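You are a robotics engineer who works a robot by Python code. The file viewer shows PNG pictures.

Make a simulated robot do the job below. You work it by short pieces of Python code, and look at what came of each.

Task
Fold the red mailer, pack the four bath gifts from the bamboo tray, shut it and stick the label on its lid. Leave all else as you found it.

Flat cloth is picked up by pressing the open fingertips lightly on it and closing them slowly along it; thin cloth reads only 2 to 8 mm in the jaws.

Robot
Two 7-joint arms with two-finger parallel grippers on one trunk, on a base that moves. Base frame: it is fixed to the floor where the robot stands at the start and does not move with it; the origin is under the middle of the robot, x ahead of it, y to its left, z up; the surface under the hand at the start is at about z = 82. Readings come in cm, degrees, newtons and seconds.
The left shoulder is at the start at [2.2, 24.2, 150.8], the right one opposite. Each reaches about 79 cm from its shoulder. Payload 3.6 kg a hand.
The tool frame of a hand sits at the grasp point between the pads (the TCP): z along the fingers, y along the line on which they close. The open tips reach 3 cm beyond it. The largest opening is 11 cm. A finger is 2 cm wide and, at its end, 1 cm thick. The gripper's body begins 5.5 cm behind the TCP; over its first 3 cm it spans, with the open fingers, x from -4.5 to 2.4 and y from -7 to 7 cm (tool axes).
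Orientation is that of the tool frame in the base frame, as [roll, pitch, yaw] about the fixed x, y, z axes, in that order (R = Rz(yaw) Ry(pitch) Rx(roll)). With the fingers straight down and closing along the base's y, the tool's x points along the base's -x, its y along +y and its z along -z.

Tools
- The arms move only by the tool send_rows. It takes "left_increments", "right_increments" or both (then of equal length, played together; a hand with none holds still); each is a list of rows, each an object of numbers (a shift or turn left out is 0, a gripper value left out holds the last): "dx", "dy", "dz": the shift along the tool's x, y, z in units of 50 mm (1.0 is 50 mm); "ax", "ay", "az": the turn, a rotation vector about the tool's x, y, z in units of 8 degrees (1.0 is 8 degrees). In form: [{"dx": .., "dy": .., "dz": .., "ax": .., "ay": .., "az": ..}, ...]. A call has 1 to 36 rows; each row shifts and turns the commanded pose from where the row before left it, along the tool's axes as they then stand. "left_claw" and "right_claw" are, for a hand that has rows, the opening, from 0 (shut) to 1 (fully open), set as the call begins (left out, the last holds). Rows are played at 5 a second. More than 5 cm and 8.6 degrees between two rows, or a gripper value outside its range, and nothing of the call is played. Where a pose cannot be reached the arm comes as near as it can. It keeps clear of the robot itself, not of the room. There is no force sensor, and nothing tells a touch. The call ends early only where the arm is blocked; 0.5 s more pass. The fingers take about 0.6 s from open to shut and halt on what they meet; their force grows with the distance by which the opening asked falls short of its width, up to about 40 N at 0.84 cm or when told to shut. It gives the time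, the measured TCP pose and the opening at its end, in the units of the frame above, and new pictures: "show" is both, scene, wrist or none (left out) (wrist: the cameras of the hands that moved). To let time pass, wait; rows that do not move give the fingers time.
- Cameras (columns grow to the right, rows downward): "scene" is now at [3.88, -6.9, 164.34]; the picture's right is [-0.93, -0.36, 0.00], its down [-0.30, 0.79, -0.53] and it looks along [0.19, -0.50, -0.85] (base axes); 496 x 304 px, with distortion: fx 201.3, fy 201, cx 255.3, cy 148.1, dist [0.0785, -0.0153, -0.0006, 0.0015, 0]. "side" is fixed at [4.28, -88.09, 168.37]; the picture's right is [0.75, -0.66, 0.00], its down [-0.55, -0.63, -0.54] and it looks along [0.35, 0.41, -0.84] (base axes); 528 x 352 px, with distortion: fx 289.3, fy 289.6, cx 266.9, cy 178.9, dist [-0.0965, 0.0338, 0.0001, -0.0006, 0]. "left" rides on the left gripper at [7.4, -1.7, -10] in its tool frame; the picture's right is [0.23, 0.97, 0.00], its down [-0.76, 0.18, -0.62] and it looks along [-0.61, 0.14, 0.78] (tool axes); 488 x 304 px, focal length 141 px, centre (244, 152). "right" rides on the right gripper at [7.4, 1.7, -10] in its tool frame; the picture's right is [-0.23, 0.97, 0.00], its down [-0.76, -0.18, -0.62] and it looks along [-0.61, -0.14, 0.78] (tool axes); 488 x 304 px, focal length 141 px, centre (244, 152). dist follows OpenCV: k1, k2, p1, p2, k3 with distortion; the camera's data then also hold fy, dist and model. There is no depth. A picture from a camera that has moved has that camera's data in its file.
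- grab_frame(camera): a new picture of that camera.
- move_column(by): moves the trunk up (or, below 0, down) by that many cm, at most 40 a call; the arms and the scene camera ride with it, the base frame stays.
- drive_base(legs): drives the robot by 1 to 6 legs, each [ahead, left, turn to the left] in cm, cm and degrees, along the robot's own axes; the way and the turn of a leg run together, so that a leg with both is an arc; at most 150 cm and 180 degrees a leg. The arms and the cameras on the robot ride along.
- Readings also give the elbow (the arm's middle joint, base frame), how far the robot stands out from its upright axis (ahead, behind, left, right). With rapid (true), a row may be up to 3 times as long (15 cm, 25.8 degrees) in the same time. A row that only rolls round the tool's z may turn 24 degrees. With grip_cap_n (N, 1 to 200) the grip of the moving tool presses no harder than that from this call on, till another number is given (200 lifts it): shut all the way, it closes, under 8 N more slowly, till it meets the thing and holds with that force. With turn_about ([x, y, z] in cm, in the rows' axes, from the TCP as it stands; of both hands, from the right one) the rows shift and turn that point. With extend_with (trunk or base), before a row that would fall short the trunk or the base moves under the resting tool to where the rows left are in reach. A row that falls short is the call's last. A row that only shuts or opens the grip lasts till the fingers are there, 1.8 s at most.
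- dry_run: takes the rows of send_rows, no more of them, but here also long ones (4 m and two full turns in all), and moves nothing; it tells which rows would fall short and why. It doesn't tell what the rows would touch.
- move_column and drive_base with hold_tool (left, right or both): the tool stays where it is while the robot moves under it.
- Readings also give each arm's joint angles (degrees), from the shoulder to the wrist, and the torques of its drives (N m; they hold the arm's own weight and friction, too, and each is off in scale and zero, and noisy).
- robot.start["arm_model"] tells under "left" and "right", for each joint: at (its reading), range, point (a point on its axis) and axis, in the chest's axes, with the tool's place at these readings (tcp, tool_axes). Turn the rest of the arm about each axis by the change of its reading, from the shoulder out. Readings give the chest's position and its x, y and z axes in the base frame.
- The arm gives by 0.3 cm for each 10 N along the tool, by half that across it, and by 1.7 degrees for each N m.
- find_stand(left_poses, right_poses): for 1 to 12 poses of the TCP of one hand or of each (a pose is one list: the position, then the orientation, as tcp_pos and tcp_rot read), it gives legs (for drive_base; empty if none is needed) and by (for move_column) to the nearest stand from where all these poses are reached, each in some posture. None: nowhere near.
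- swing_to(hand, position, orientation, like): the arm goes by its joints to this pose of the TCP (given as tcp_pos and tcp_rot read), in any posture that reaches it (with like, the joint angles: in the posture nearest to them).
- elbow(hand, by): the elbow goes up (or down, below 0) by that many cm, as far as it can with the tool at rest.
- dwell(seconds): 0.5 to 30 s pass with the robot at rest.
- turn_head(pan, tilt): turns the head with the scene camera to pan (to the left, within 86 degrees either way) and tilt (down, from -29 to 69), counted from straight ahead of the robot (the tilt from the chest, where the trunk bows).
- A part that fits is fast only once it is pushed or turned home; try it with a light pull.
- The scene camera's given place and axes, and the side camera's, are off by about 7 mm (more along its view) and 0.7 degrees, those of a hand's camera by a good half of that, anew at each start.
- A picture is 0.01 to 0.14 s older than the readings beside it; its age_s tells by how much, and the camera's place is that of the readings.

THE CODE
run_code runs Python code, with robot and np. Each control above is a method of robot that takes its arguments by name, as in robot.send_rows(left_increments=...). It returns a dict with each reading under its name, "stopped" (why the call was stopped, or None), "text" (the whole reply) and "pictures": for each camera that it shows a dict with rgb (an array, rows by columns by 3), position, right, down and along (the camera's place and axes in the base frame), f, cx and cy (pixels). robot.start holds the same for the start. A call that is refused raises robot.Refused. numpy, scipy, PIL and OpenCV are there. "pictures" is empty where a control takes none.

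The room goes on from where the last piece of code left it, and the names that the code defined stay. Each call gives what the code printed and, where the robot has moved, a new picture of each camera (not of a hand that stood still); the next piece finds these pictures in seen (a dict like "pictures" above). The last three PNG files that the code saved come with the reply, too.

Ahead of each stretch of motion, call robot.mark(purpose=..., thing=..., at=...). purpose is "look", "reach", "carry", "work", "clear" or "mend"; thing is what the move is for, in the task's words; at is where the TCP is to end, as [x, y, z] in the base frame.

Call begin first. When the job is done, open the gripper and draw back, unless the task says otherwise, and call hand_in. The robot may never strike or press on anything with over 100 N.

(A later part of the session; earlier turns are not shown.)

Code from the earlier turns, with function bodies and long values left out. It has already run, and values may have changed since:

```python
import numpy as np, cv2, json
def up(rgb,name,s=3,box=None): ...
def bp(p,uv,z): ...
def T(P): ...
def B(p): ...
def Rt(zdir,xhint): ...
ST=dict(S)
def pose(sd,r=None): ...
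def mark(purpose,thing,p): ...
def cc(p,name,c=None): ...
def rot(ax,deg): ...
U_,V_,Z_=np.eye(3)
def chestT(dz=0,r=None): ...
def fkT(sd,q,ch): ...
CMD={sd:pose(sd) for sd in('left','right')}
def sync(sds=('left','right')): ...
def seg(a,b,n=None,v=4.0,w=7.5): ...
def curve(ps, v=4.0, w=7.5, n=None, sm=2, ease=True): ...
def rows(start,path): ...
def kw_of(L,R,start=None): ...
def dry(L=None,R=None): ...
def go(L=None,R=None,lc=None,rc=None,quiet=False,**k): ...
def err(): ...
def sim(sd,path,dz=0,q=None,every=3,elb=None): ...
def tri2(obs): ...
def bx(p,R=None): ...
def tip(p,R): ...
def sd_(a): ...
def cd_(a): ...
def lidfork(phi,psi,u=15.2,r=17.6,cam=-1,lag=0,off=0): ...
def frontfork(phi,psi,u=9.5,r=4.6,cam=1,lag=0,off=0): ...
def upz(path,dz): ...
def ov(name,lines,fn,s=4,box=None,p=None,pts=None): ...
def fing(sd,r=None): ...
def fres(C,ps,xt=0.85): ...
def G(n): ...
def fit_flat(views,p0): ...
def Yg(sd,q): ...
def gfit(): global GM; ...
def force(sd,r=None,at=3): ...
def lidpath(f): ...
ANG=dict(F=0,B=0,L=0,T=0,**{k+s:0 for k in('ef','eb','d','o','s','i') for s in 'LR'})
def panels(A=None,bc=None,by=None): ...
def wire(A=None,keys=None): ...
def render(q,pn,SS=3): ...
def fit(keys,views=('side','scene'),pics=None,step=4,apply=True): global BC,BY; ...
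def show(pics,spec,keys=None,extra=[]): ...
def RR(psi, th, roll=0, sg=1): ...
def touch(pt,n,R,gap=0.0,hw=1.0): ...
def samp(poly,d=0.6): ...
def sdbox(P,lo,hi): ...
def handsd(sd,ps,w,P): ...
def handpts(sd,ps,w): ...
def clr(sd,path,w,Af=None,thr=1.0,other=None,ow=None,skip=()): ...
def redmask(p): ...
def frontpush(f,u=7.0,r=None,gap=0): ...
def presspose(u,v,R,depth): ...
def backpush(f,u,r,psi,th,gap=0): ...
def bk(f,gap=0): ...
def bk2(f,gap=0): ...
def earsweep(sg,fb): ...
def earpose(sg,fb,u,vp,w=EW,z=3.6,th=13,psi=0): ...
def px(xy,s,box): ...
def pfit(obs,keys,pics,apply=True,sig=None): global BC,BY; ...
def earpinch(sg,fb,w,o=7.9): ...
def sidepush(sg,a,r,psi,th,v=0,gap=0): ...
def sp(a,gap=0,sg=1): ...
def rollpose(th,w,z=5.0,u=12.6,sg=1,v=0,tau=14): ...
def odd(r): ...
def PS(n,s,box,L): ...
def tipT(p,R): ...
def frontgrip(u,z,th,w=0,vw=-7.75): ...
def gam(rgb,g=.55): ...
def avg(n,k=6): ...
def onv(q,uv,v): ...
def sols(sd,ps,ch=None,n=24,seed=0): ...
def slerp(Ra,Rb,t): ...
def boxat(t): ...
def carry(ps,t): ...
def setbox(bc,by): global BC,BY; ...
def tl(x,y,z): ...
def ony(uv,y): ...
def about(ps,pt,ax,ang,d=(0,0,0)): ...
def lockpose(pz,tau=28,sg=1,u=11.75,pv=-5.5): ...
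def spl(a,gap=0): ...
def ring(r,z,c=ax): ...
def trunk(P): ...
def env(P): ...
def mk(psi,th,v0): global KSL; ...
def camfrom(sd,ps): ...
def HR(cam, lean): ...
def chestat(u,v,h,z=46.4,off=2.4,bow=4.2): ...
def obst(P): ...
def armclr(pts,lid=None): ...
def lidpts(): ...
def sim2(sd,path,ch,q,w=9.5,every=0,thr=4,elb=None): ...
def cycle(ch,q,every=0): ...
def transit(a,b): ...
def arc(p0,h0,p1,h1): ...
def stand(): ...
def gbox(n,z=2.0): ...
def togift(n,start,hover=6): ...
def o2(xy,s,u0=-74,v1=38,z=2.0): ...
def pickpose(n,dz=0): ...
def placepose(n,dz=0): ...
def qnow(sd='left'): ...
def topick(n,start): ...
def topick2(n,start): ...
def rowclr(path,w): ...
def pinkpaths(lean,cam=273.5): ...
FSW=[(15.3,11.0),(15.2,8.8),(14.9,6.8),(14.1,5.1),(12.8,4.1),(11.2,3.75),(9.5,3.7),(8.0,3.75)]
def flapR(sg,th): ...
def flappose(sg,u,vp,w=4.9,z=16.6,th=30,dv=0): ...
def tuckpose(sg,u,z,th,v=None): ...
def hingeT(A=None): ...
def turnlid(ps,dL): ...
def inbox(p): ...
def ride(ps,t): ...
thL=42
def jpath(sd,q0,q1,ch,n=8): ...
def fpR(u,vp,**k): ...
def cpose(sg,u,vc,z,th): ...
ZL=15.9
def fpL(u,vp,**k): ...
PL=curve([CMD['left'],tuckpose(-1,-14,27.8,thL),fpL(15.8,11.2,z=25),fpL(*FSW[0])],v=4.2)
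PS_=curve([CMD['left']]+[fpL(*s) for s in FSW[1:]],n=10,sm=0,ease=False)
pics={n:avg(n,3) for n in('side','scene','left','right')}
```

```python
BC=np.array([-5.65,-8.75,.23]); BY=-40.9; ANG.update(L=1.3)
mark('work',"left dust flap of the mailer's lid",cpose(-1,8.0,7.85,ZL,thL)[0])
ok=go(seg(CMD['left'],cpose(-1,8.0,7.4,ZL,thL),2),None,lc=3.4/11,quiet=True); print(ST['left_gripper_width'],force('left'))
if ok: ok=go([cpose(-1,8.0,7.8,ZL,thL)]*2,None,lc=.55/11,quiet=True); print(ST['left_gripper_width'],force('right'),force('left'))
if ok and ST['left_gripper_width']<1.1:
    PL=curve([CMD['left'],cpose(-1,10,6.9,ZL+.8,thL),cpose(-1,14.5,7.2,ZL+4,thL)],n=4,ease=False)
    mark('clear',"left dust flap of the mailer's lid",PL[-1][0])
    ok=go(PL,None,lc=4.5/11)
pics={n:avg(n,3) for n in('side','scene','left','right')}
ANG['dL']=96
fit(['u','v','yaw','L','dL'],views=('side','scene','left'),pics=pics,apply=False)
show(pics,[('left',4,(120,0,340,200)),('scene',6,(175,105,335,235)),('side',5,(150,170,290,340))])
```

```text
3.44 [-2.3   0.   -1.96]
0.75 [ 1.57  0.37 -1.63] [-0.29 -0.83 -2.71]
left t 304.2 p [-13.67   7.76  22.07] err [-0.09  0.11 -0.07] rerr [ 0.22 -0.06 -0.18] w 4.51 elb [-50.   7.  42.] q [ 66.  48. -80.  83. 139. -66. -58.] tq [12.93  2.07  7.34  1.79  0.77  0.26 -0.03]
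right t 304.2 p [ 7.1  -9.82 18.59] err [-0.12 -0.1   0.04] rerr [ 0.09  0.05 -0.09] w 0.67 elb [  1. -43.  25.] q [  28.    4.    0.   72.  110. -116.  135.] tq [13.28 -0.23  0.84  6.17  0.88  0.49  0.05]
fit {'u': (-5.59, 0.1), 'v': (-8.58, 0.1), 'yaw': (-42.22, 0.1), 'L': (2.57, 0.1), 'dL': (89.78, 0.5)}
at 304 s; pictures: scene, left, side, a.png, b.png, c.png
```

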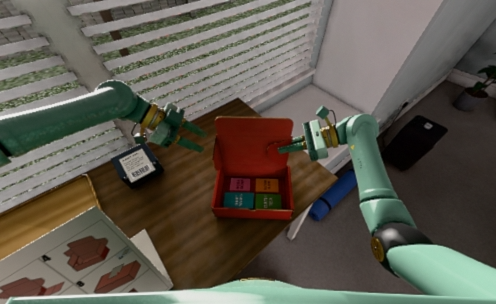

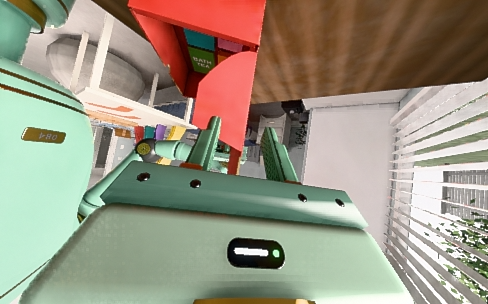

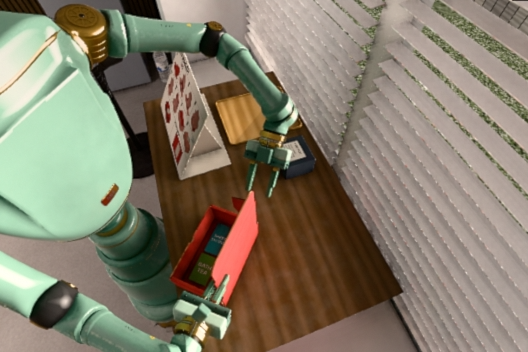

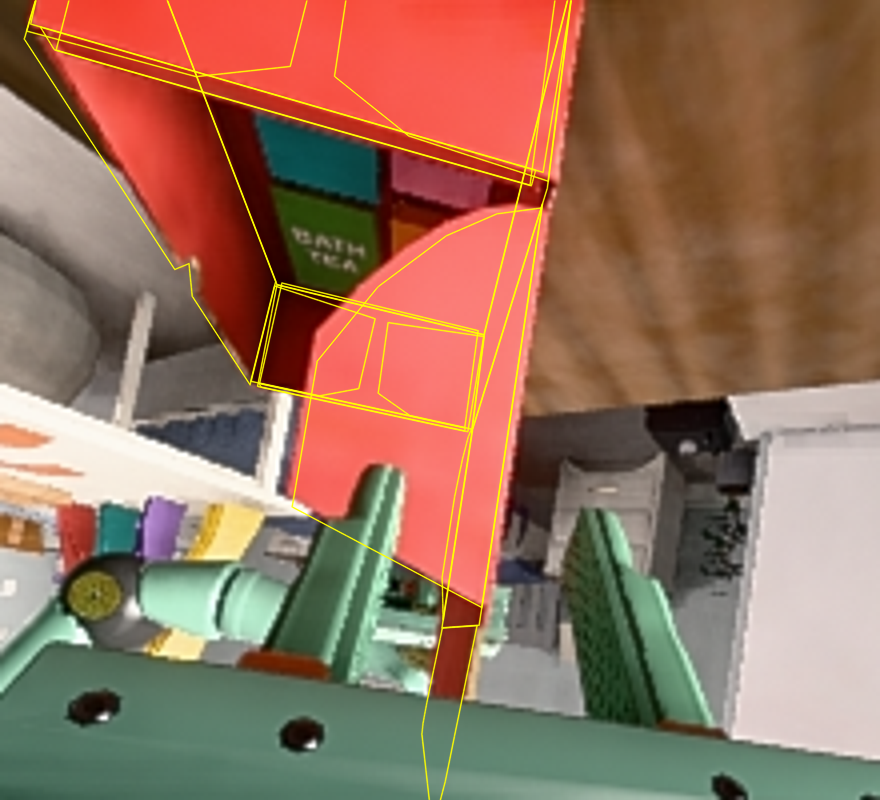

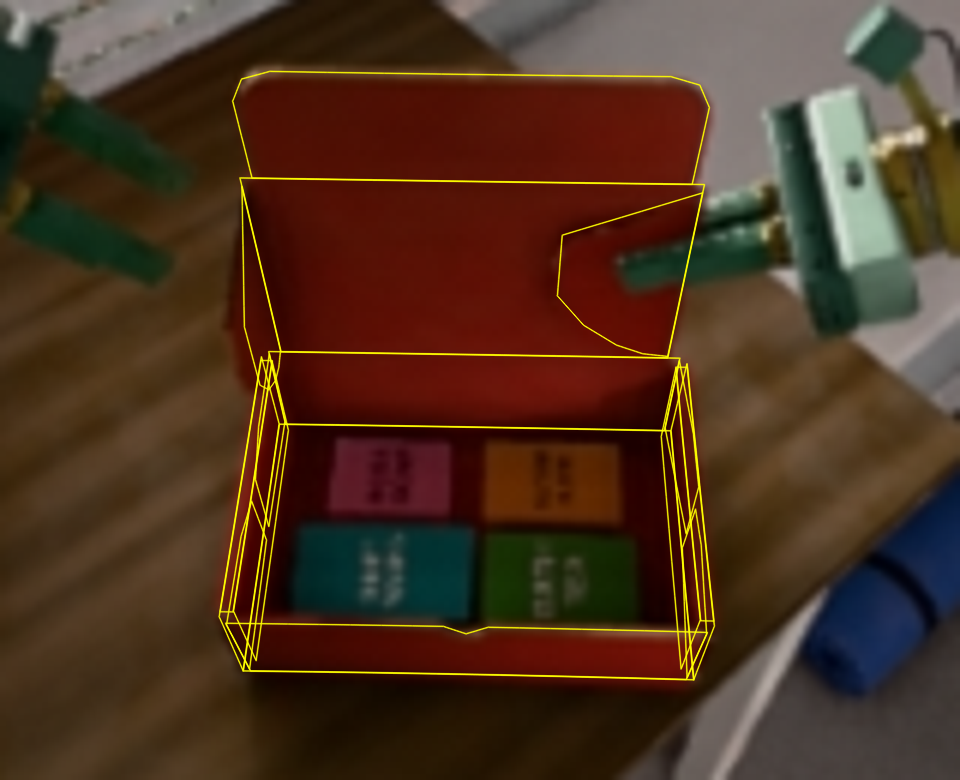

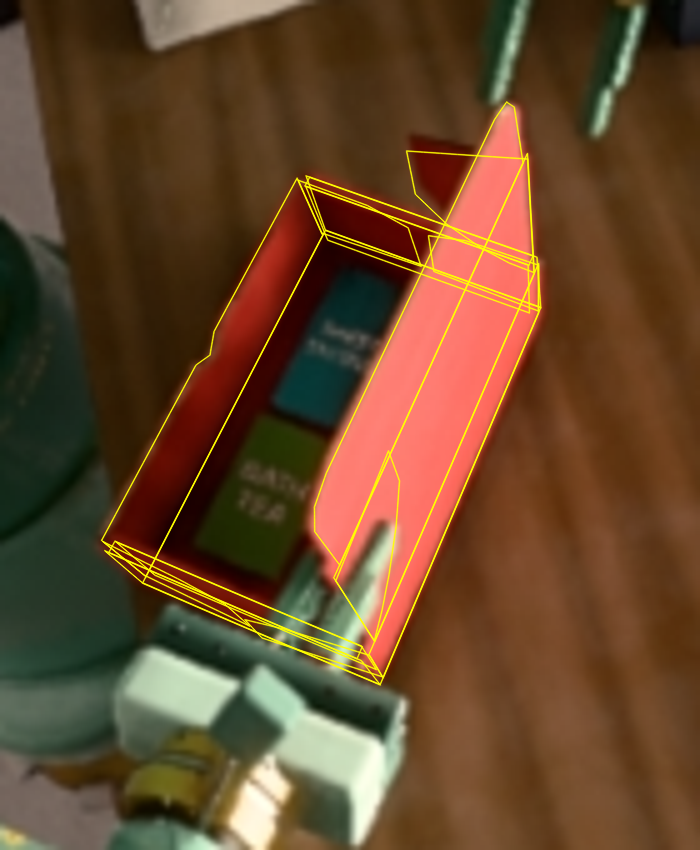

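```python
ANG['dL']=90
fit(['u','v','yaw','L','T','dL'],views=('side','scene','left','right'),pics=pics,apply=True)
print(BC,BY,inbox(hingeT()),inbox(pose('right')[0]+3*pose('right')[1][:,2]))
show(pics,[('left',4,(120,0,340,200)),('right',5,(160,20,320,190)),('side',5,(150,170,290,340))])
```

```text
fit {'u': (-5.54, 0.1), 'v': (-8.44, 0.0), 'yaw': (-40.83, 0.1), 'L': (1.53, 0.0), 'T': (5.25, 0.1), 'dL': (90.91, 0.4)}
[-5.54 -8.44  0.23] -40.83449173427082 [-0.    7.92  7.67] [ 7.68  7.18 17.24]
at 304 s; pictures: a.png, b.png, c.png
```

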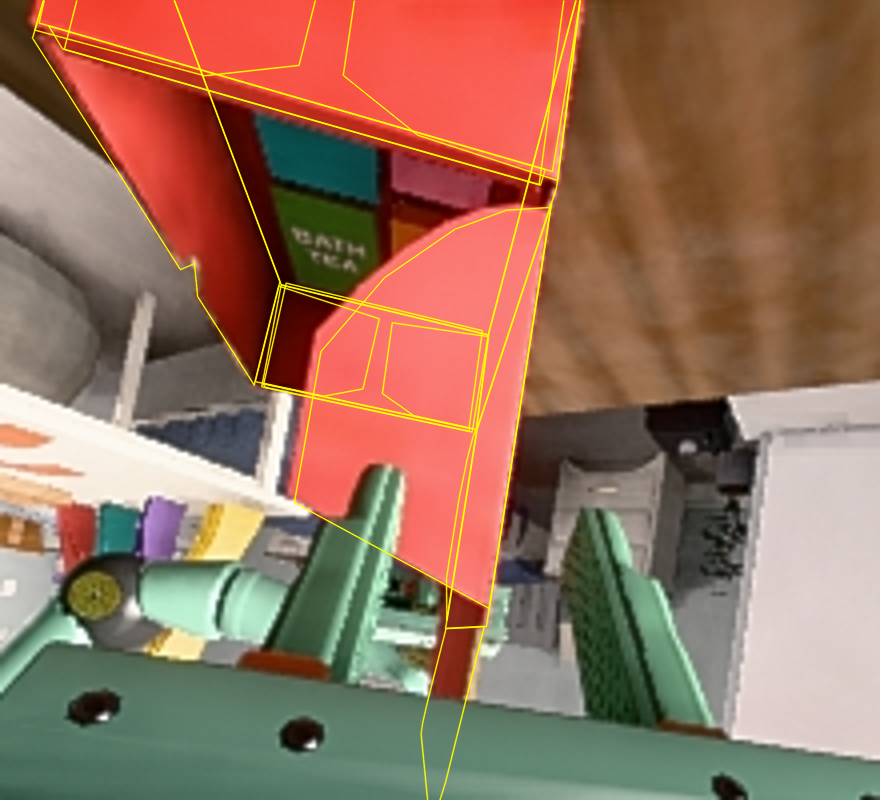

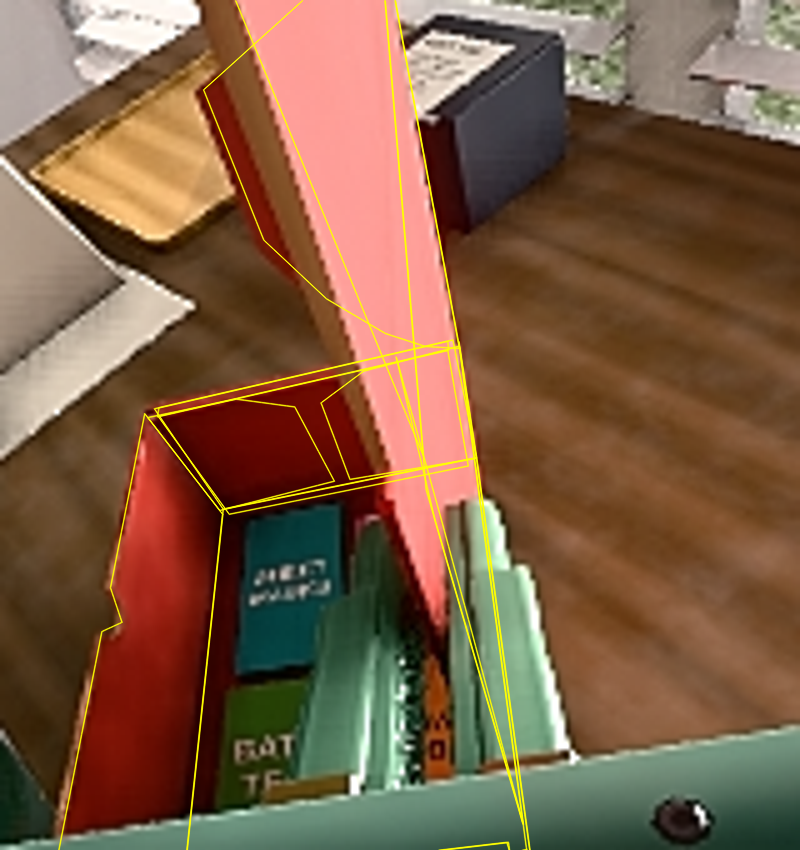

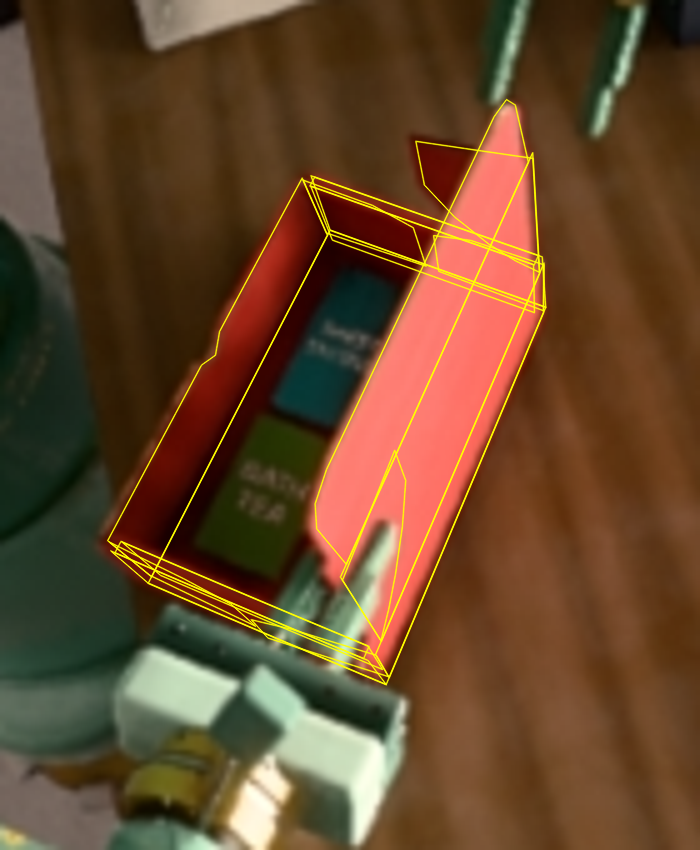

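```python
BC=np.array([-5.62,-8.62,.23]); BY=-42.1; ANG.update(L=2.1,T=2,dL=90)
print(inbox(pose('right')[0]+3*pose('right')[1][:,2]),np.round(rot(Z_,-BY)@pose('right')[1],3))
HV,HZb=7.92,7.67
def stylus(La,Tt,tau,u=5.0,gap=0.,rf=6.0,rb=4.0):
    ph=La+Tt; cr=np.array([HV-14.8*sd_(La),HZb+14.8*cd_(La)]); t=np.array([-sd_(ph),cd_(ph)]); n=np.array([cd_(ph),sd_(ph)]); e=np.array([cd_(tau),sd_(tau)])
    c=cr+rf*t+(.135+gap)*n+e if ph-tau<90 else cr+rb*t+(.135+gap)*n-e
    return tip([u,c[0],c[1]],Rt([0,sd_(tau),-cd_(tau)],[-1,0,0]))
N=20; ss=np.linspace(0,1,N+1)
TT=np.interp(ss,[0,.08,.45,.75,.9,1],[0,6,62,96,103,103.5]); LL=np.interp(ss,[0,.1,.3,.9,1],[0,0,9,50,54]); TA=np.interp(ss,[0,.45,1],[0,0,18])
G0=CMD['right']
PLa=curve([CMD['left'],cpose(-1,15,10,ZL+8,50),cpose(-1,8,11.8,29,65),stylus(0,0,0,u=2,gap=2.6),stylus(0,0,0,gap=1.2)],v=4.3,w=8)
PLb=[stylus(l,t,a) for l,t,a in zip(LL,TT,TA)]; PRb=[turnlid(G0,l) for l in LL]
print(len(PLa),[round(float(min(v.min() for v in handsd('left',ps,0,lidpts()).values())),1) for ps in PLa])
print([round(float(np.linalg.norm(a[0]-b[0])),1) for a,b in zip(PLb[:-1],PLb[1:])])
clr('left',PLb,0,Af=lambda i:dict(L=LL[i]+2,T=TT[i]),thr=.8,other=PRb,ow=.7,skip=('T',))
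clr('right',PRb,.7,Af=lambda i:dict(L=LL[i]+2,T=TT[i]),thr=.8,other=PLb,ow=0,skip=('L','dR'))
q=sim2('left',PLa+PLb,chestT(),qnow(),0,every=5); qr=sim2('right',PRb,chestT(),qnow('right'),.7,every=5)
dry(PLa+PLb,[G0]*len(PLa)+PRb) if len(PLa+PLb)<=36 else print('long')
```

```text
[ 7.46  7.53 17.24] [[-0.37 -0.04 -0.93]
 [-0.01  1.   -0.04]
 [ 0.93  0.   -0.37]]
8 [2.9, 2.7, 2.4, 2.7, 3.1, 3.0, 2.5, 1.6]
[0.4, 0.6, 1.6, 1.6, 1.6, 1.5, 1.9, 1.8, 1.8, 1.6, 1.4, 1.3, 1.2, 1.2, 1.1, 1.0, 1.0, 1.0, 0.6, 0.6]
  0 [-13.   9.  24.] q [ 70.  47. -82.  82. 138. -69. -53.] e 0.0 elb [-49.   8.  43.] wr [-23.  17.  37.]
  5 [ 1.  1. 32.] q [  98.    9. -101.   67.  130.  -92.   -9.] e 0.0 elb [-29.   3.  54.] wr [-0.  2. 51.]
  10 [ 4. -6. 32.] q [ 100.   -2. -105.   66.  132.  -96.    2.] e 0.0 elb [-25.  -1.  55.] wr [ 4. -6. 51.]
  15 [ -1. -11.  29.] q [ 101.    3. -108.   87.  125.  -87.   15.] e 0.0 elb [-27.   1.  55.] wr [ -1. -11.  48.]
  20 [ -5. -15.  23.] q [  97.    2. -114.  100.  108.  -79.   29.] e 0.0 elb [-26.   1.  53.] wr [ -6. -16.  41.]
  25 [ -6. -17.  17.] q [  93.   -1. -120.  105.   89.  -77.   44.] e 0.0 elb [-25.  -1.  50.] wr [ -9. -20.  36.]
  28 [ -7. -18.  15.] q [  90.   -3. -123.  106.   81.  -79.   52.] e 0.0 elb [-24.  -1.  49.] wr [-11. -22.  34.]
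  worst {'card': (12.2, 0), 'disp': (22.3, 0), 'blind': (15.7, 0), 'table': (27.8, 28), 'box': (11.8, 18), 'hcard': (16.7, 0), 'hdisp': (14.4, 0), 'hblind': (15.9, 0), 'hbox': (-0.5, 10), '-e': (-0.0, 28), 'j4': (38.1, 28)}
  0 [  7. -10.  19.] q [  28.    4.    1.   72.  110. -116.  135.] e 0.0 elb [  1. -43.  25.] wr [ 21. -21.  26.]
  5 [  6. -11.  18.] q [  24.    3.    2.   78.  108. -114.  129.] e 0.0 elb [ -0. -44.  24.] wr [ 19. -23.  26.]
  10 [  4. -13.  18.] q [  15.   -1.    6.   89.  103. -112.  113.] e 0.0 elb [ -5. -46.  22.] wr [ 16. -26.  25.]
  15 [  3. -15.  16.] q [   7.   -6.   11.   95.   99. -108.   91.] e 0.0 elb [ -9. -48.  21.] wr [ 13. -30.  22.]
  20 [  1. -16.  14.] q [   2.  -11.   15.   95.   99. -106.   69.] e 0.0 elb [-13. -48.  21.] wr [ 11. -32.  19.]
  worst {'card': (41.0, 20), 'disp': (54.2, 15), 'blind': (54.2, 2), 'table': (14.9, 20), 'box': (11.2, 0), 'hcard': (37.0, 20), 'hdisp': (38.1, 20), 'hblind': (45.7, 2), 'hbox': (-0.6, 4), '-e': (-0.0, 20), 'j4': (48.5, 17)}
dry: every row is in reach
at 304 s; pictures: scene, side
```

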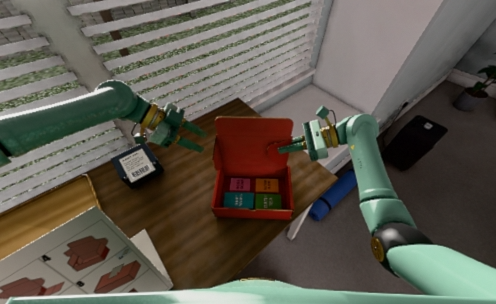

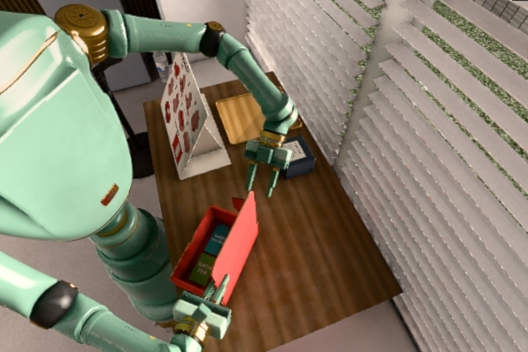

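```python
mark('work',"tuck and lid of the mailer",PLb[-1][0])
ok=go(PLa+PLb,[G0]*len(PLa)+PRb,lc=0); print(force('left'),force('right'))
pics={n:avg(n,3) for n in('side','scene','left','right')}
ANG.update(L=56,T=103)
show(pics,[('left',4,(120,20,360,220)),('right',4,(100,0,340,200)),('side',5,(150,170,290,340))])
```

```text
left t 310.3 p [ -7.09 -17.63  15.78] err [-0.1  -0.03  0.28] rerr [-0.13 -0.15  0.2 ] w 0.0 elb [-24.  -2.  50.] q [  92.   -4. -124.  106.   81.  -77.   53.] tq [10.9  -0.07  4.73  0.24 -0.27 -0.24  0.02]
right t 310.3 p [  1.4  -16.21  14.12] err [-0.07 -0.14  0.06] rerr [ 0.07 -0.4  -0.4 ] w 0.63 elb [-10. -51.  20.] q [  0.  -3.   8.  95. 100. -95.  67.] tq [ 6.93 -1.15 -0.99  6.86  2.12  0.55  0.12]
[-0.84 -0.44  3.07] [ 2.52  3.24 -6.43]
at 310 s; pictures: scene, right, left, side, a.png, b.png, c.png
```

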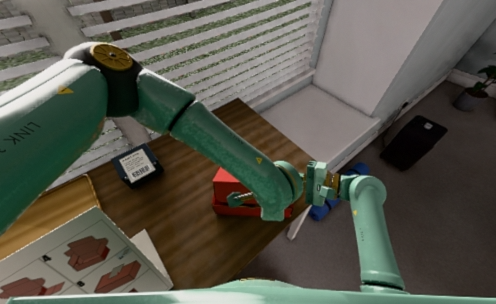

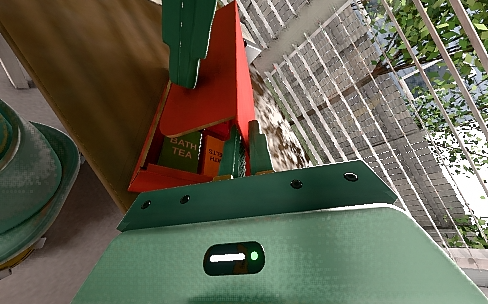

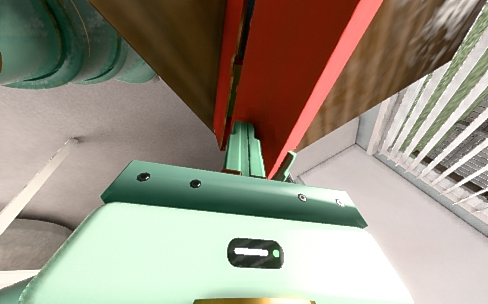

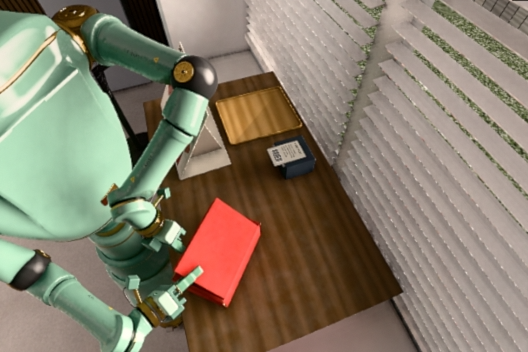

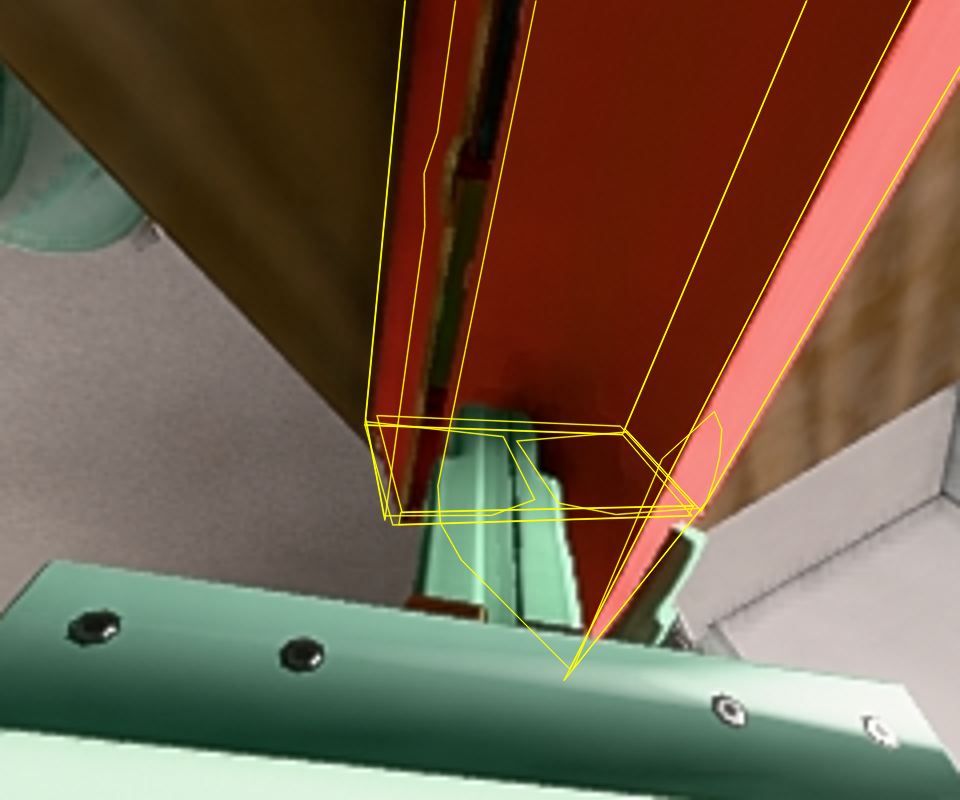

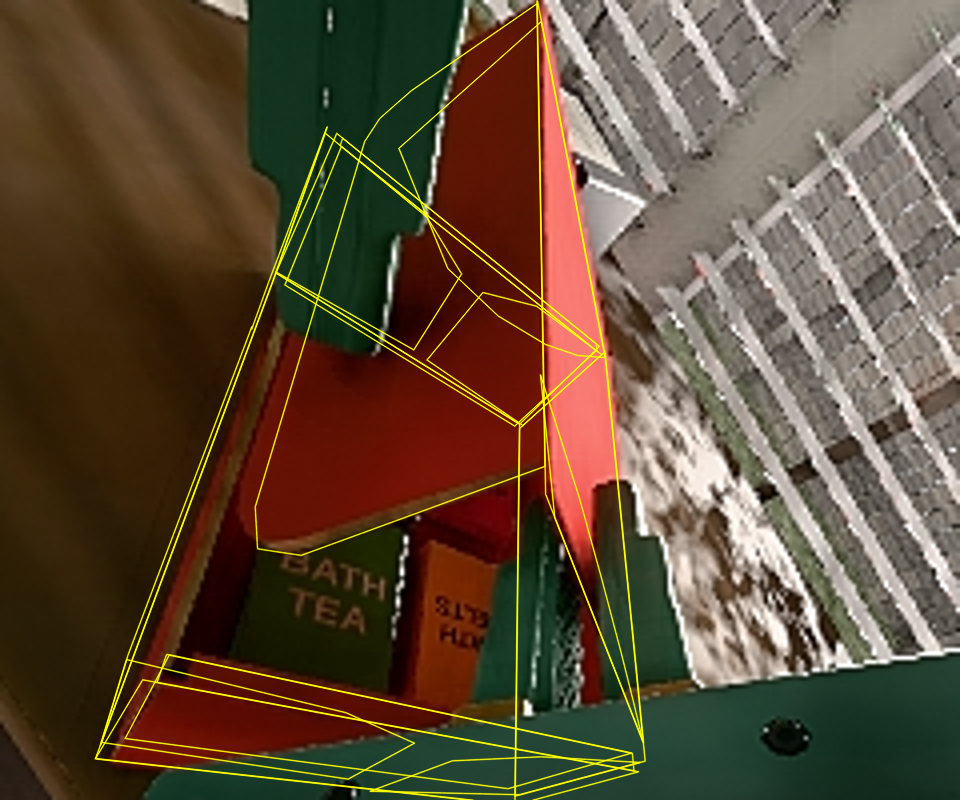

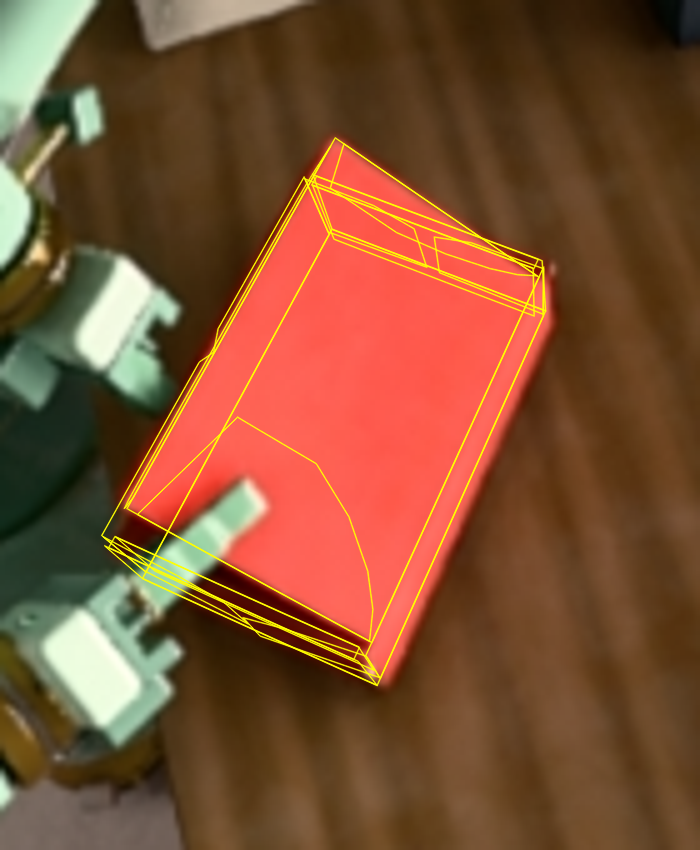

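```python
pics={n:avg(n,5) for n in('side','scene','left','right')}
up(gam(pics['left']['rgb'],.6),'a.png',7,(190,0,310,160))
up(gam(pics['right']['rgb'],.6),'b.png',8,(115,60,245,200))
print(inbox(T(cc(pics['left'],'left')['position'])),inbox(T(cc(pics['right'],'right')['position'])))
```

```text
[ -2.67 -12.45  24.65] [16.96 -8.46 21.6 ]
at 310 s; pictures: a.png, b.png
```

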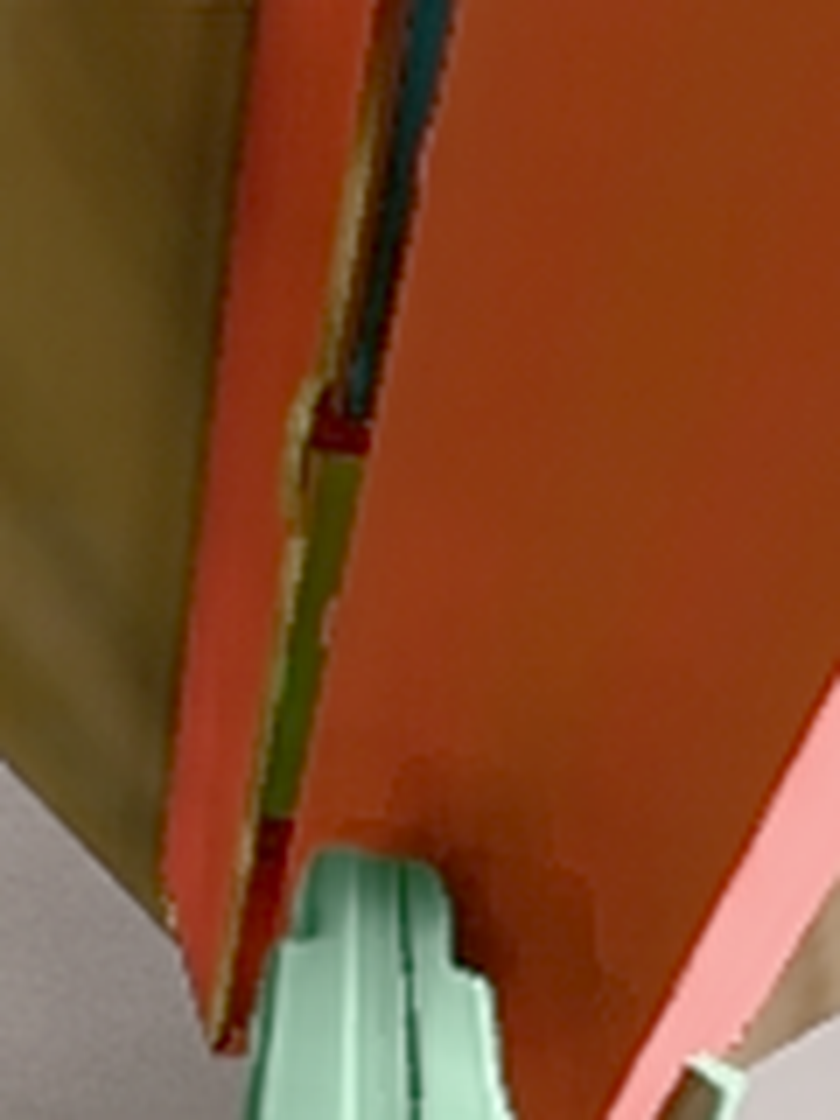

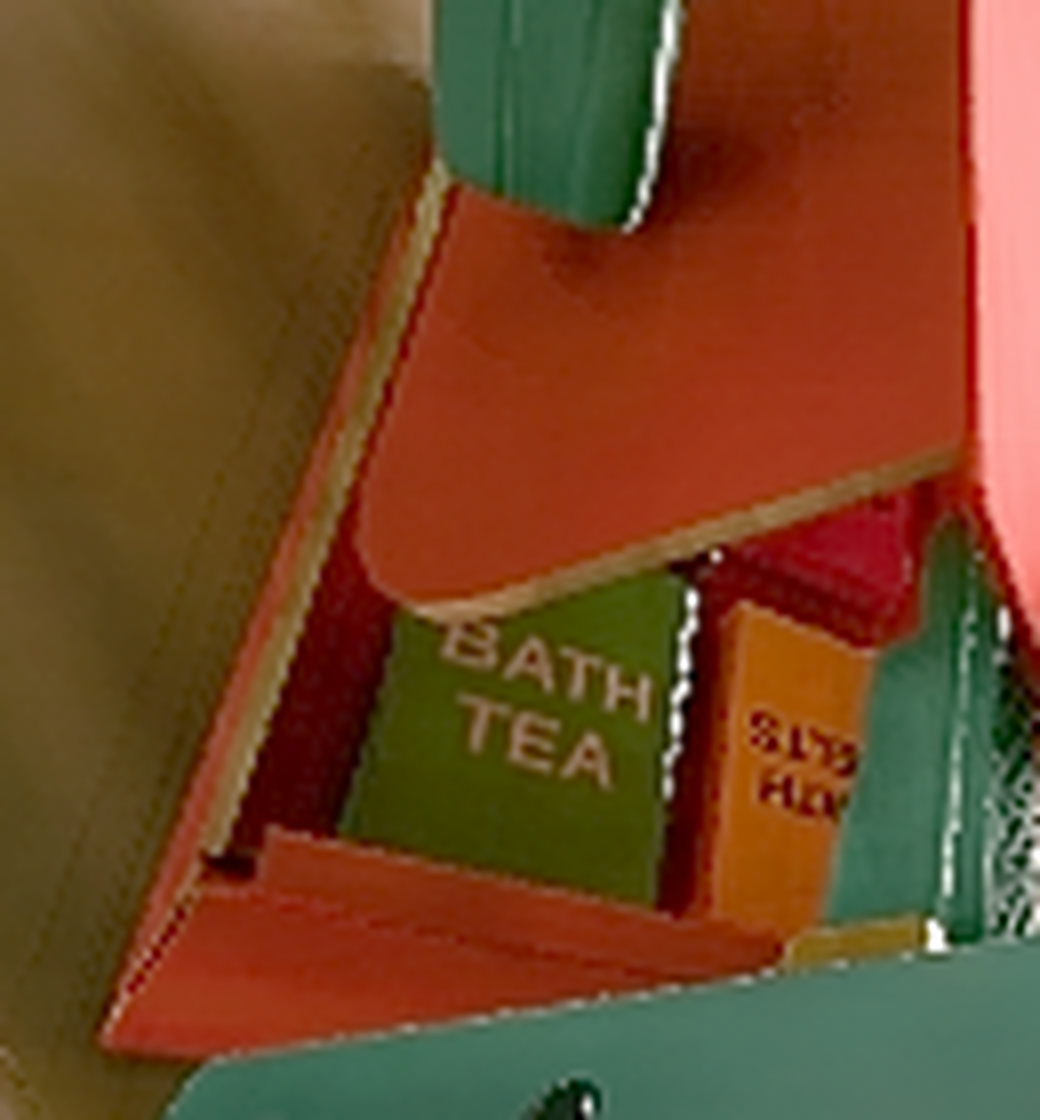

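```python
Lc=cc(pics['left'],'left'); Rc_=cc(pics['right'],'right')
def onz(c,xy,s,box,z): return np.array([inbox(T(x)) for x in bp(c,px(xy,s,box),82+.23+z)])
bL=(190,0); bR=(115,60)
for z in (7.4,7.65):
    print('wall inner top edge z',z); print(np.round(onz(Lc,[(392,100),(345,330),(300,600),(262,800),(230,1020)],7,bL,z),2).tolist()); print(np.round(onz(Rc_,[(447,190),(352,480),(285,690),(228,855)],8,bR,z),2).tolist())
for z in (9.3,9.7,10.1):
    print('tuck tip z',z); print(np.round(onz(Lc,[(458,0),(420,200),(375,440),(335,640),(298,830)],7,bL,z),2).tolist()); print(np.round(onz(Rc_,[(459,195),(410,340),(362,490)],8,bR,z),2).tolist())
print('front bottom'); print(np.round(onz(Lc,[(250,0),(215,350),(185,650),(162,880)],7,bL,-.2),2).tolist()); print(np.round(onz(Rc_,[(420,175),(290,480),(100,1045)],8,bR,-.2),2).tolist())
print('crease'); print(np.round(onz(Lc,[(838,680),(720,900),(610,1115)],7,bL,16.4),2).tolist()); print(np.round(onz(Rc_,[(968,0),(968,200),(970,440)],8,bR,16.4),2).tolist())
print(HV-14.8*sd_(54),HZb+14.8*cd_(54))
```

```text
wall inner top edge z 7.4
[[-4.3, -6.91, 7.4], [-1.78, -7.02, 7.4], [2.02, -7.01, 7.4], [5.73, -7.09, 7.4], [11.18, -6.98, 7.4]]
[[0.42, -7.18, 7.4], [6.41, -7.18, 7.4], [9.65, -7.16, 7.4], [11.77, -7.18, 7.4]]
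wall inner top edge z 7.65
[[-4.27, -6.99, 7.65], [-1.79, -7.1, 7.65], [1.95, -7.09, 7.65], [5.61, -7.17, 7.65], [10.98, -7.06, 7.65]]
[[0.71, -7.21, 7.65], [6.59, -7.2, 7.65], [9.78, -7.18, 7.65], [11.86, -7.2, 7.65]]
tuck tip z 9.3
[[-5.09, -6.96, 9.3], [-3.35, -6.94, 9.3], [-0.75, -6.92, 9.3], [2.01, -6.93, 9.3], [5.33, -6.93, 9.3]]
[[2.6, -7.21, 9.3], [5.45, -7.23, 9.3], [7.9, -7.23, 9.3]]
tuck tip z 9.7
[[-5.03, -7.1, 9.7], [-3.33, -7.09, 9.7], [-0.8, -7.06, 9.7], [1.89, -7.08, 9.7], [5.13, -7.08, 9.7]]
[[3.07, -7.25, 9.7], [5.83, -7.27, 9.7], [8.19, -7.27, 9.7]]
tuck tip z 10.1
[[-4.97, -7.24, 10.1], [-3.31, -7.23, 10.1], [-0.85, -7.21, 10.1], [1.77, -7.22, 10.1], [4.92, -7.22, 10.1]]
[[3.54, -7.29, 10.1], [6.2, -7.31, 10.1], [8.49, -7.31, 10.1]]
front bottom
[[-5.59, -7.32, -0.2], [-0.49, -7.3, -0.2], [5.63, -7.28, -0.2], [12.11, -7.26, -0.2]]
[[-8.43, -7.11, -0.2], [1.31, -7.46, -0.2], [12.25, -7.27, -0.2]]
crease
[[-0.46, -3.97, 16.4], [2.22, -4.04, 16.4], [5.81, -4.03, 16.4]]
[[3.97, -4.0, 16.4], [7.4, -4.06, 16.4], [10.44, -4.09, 16.4]]
-4.053451516749224 16.369221733928605
at 310 s; pictures: none, as the robot has not moved
```

```python
LL2=[54.3,56,58.5,61,63.5,65.5,66.8]; TT2=[106,108.5,109,109,109,108,107]; TA2=np.linspace(18,22,7)
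PLb=[stylus(l,t,a) for l,t,a in zip(LL2,TT2,TA2)]; PRb=[turnlid(G0,l) for l in LL2]
mark('work',"tuck and lid of the mailer",PLb[-1][0])
ok=go(PLb,PRb); print(force('left'),force('right'))
pics={n:avg(n,3) for n in('side','scene','left','right')}
ANG.update(L=68.8,T=105)
up(gam(pics['left']['rgb'],.6),'a.png',5,(160,0,360,190))
up(gam(pics['right']['rgb'],.6),'b.png',5,(110,0,300,200))
ov('side',wire(),'c.png',5,(150,170,290,340),pics['side'])
```

```text
left t 312.2 p [ -7.58 -18.25  12.18] err [-0.11 -0.12  0.  ] rerr [-0.29  0.13 -0.2 ] w 0.0 elb [-24.  -2.  47.] q [  86.   -6. -128.  104.   73.  -80.   58.] tq [11.46  0.7   4.89 -0.38 -0.47 -0.5  -0.05]
right t 312.2 p [  0.77 -16.96  12.25] err [ 0.07 -0.03  0.27] rerr [ 0.1  -0.47 -0.6 ] w 0.64 elb [-12. -53.  21.] q [ -3.  -4.   8.  92. 104. -90.  45.] tq [ 5.86 -1.64 -0.96  6.1   1.42 -0.04 -0.02]
[-2.12 -2.17  2.62] [ 2.56  2.53 -3.78]
at 312 s; pictures: scene, right, left, side, a.png, b.png, c.png
```

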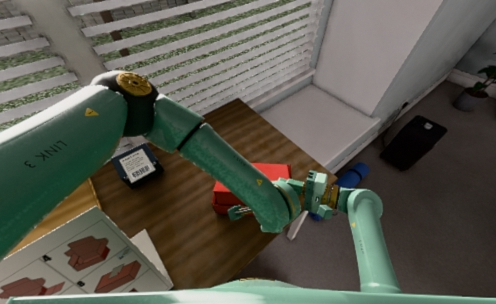

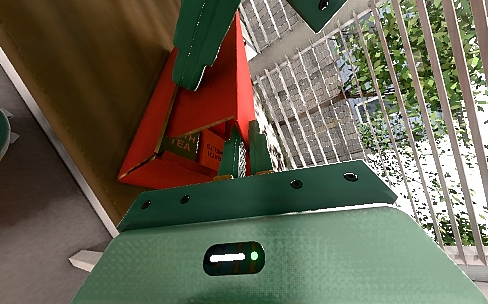

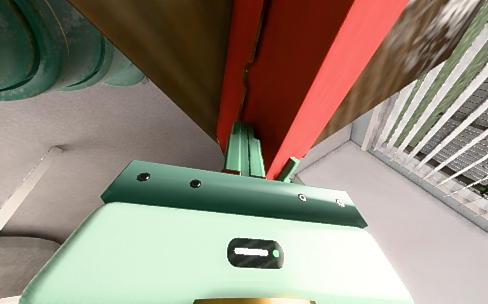

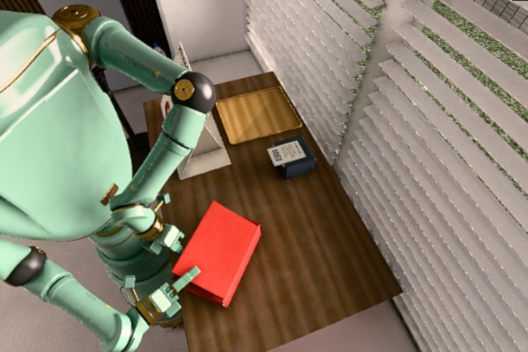

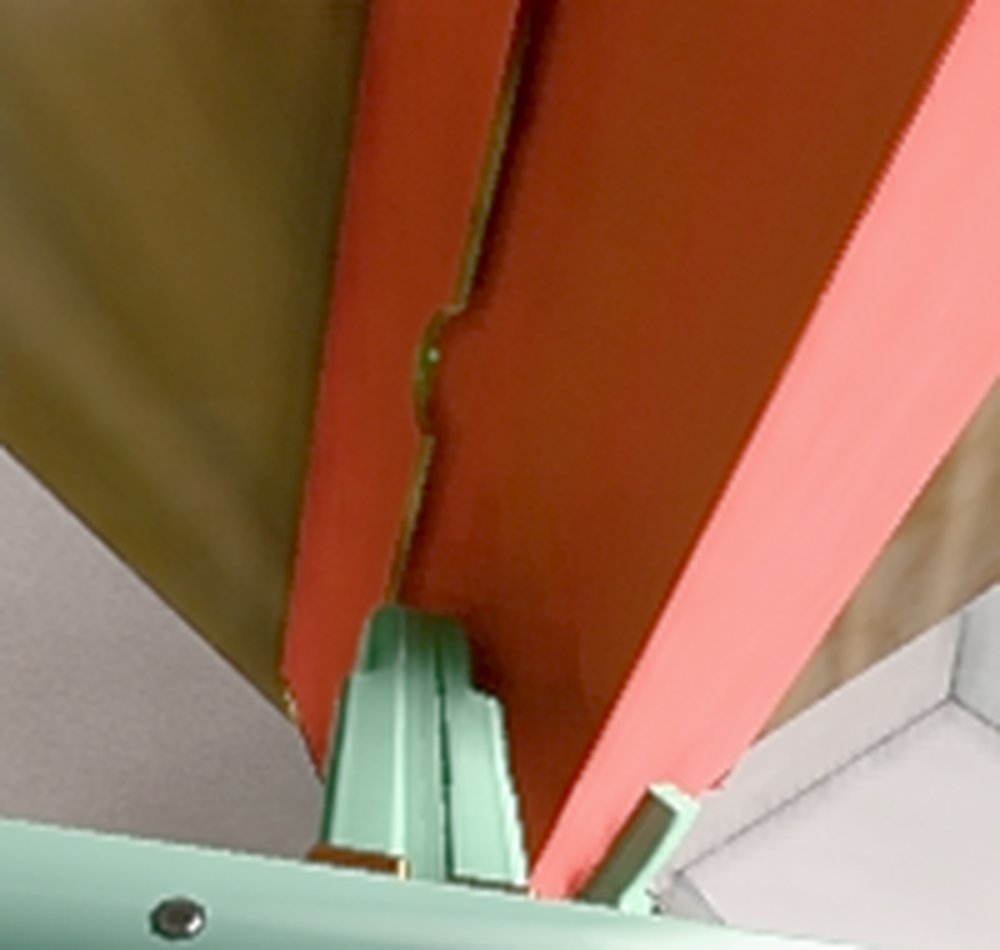

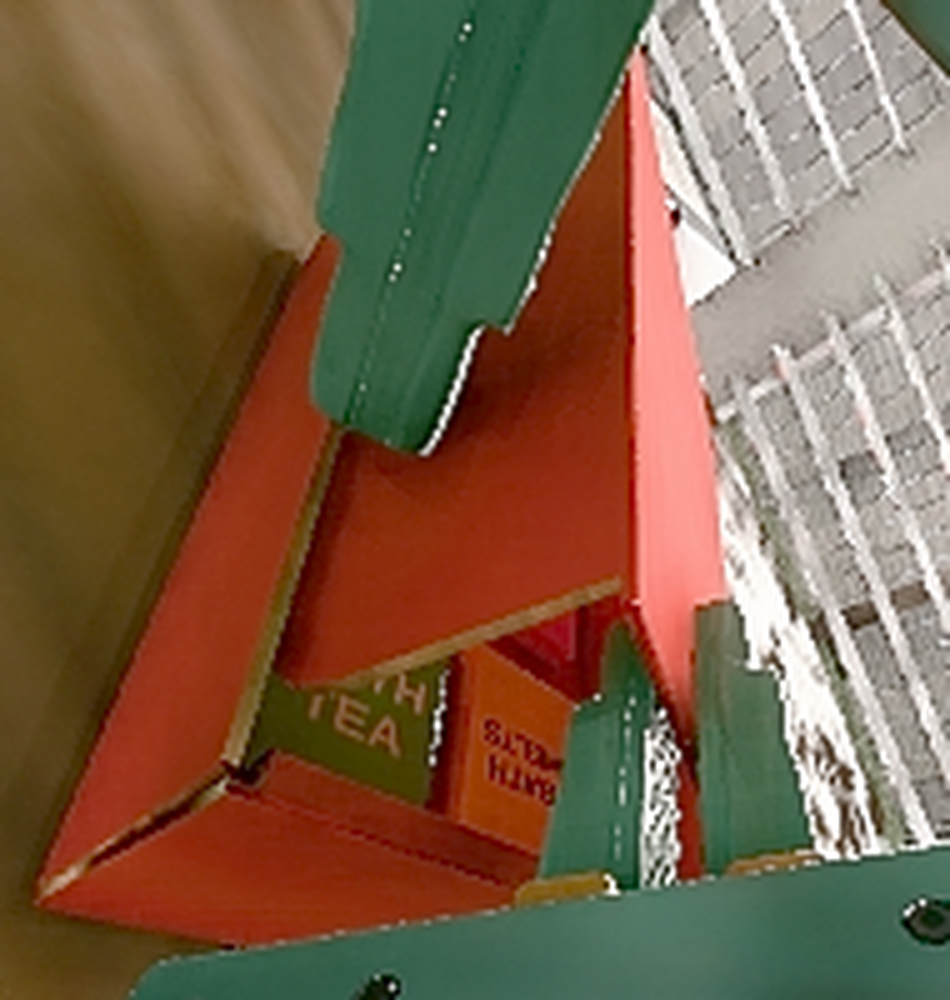

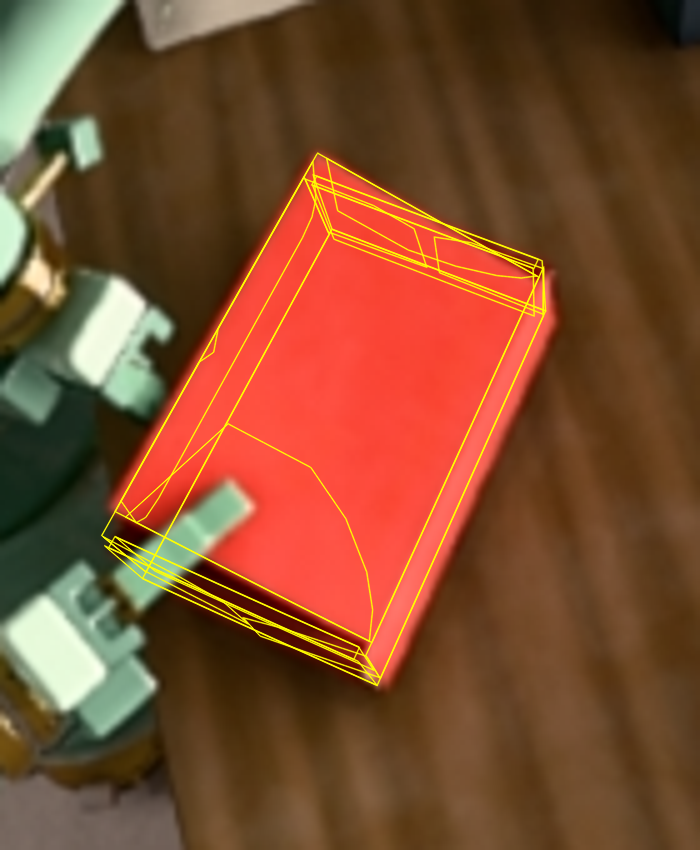

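```python
Rv=Rt([0,0,-1],[-1,0,0])
def lidtip(La,s=12.3,u=2.0,gap=0.):
    c=np.array([HV-s*sd_(La),HZb+s*cd_(La)])+(.135+gap)*np.array([cd_(La),sd_(La)])
    return tip([u,c[0]+1,c[1]],Rv)
Rtau=lambda a: Rt([0,sd_(a),-cd_(a)],[-1,0,0])
PL=curve([CMD['left'],tip([4.6,-9.3,10.6],Rtau(19)),tip([3.5,-8.8,16.6],Rtau(10)),tip([2.2,-2.6,16.2],Rtau(1)),lidtip(66.8,gap=.1)],v=3.2,w=8)
print(len(PL)); clr('left',PL,0,thr=.8)
if dry(PL,None):
    mark('reach',"lid of the mailer",PL[-1][0])
    ok=go(PL,None); print(force('left'),force('right'))
    up(gam(avg('right',3)['rgb'],.6),'b.png',4,(100,0,340,200))
```

```text
7
6 [ -5.7 -11.7  16. ] fing/L 0.3
dry: every row is in reach
left t 314.0 p [ -5.81 -11.69  15.92] err [-0.13 -0.03 -0.04] rerr [-0.  0. -0.] w 0.0 elb [-28.   2.  48.] q [  88.    6. -116.   91.  105.  -75.   16.] tq [13.93 -0.12  6.24  0.83  0.14  0.15  0.04]
right t 314.0 p [  0.57 -17.06  12.05] err [-0.13 -0.13  0.07] rerr [-0.31 -0.22  0.01] w 0.64 elb [-12. -53.  21.] q [ -3.  -4.   8.  92. 104. -90.  46.] tq [ 6.63 -1.48 -0.06  6.33  1.06  0.34 -0.15]
[ 0.83  1.1  -0.91] [ 0.05  0.83 -2.56]
at 314 s; pictures: scene, left, side, b.png
```

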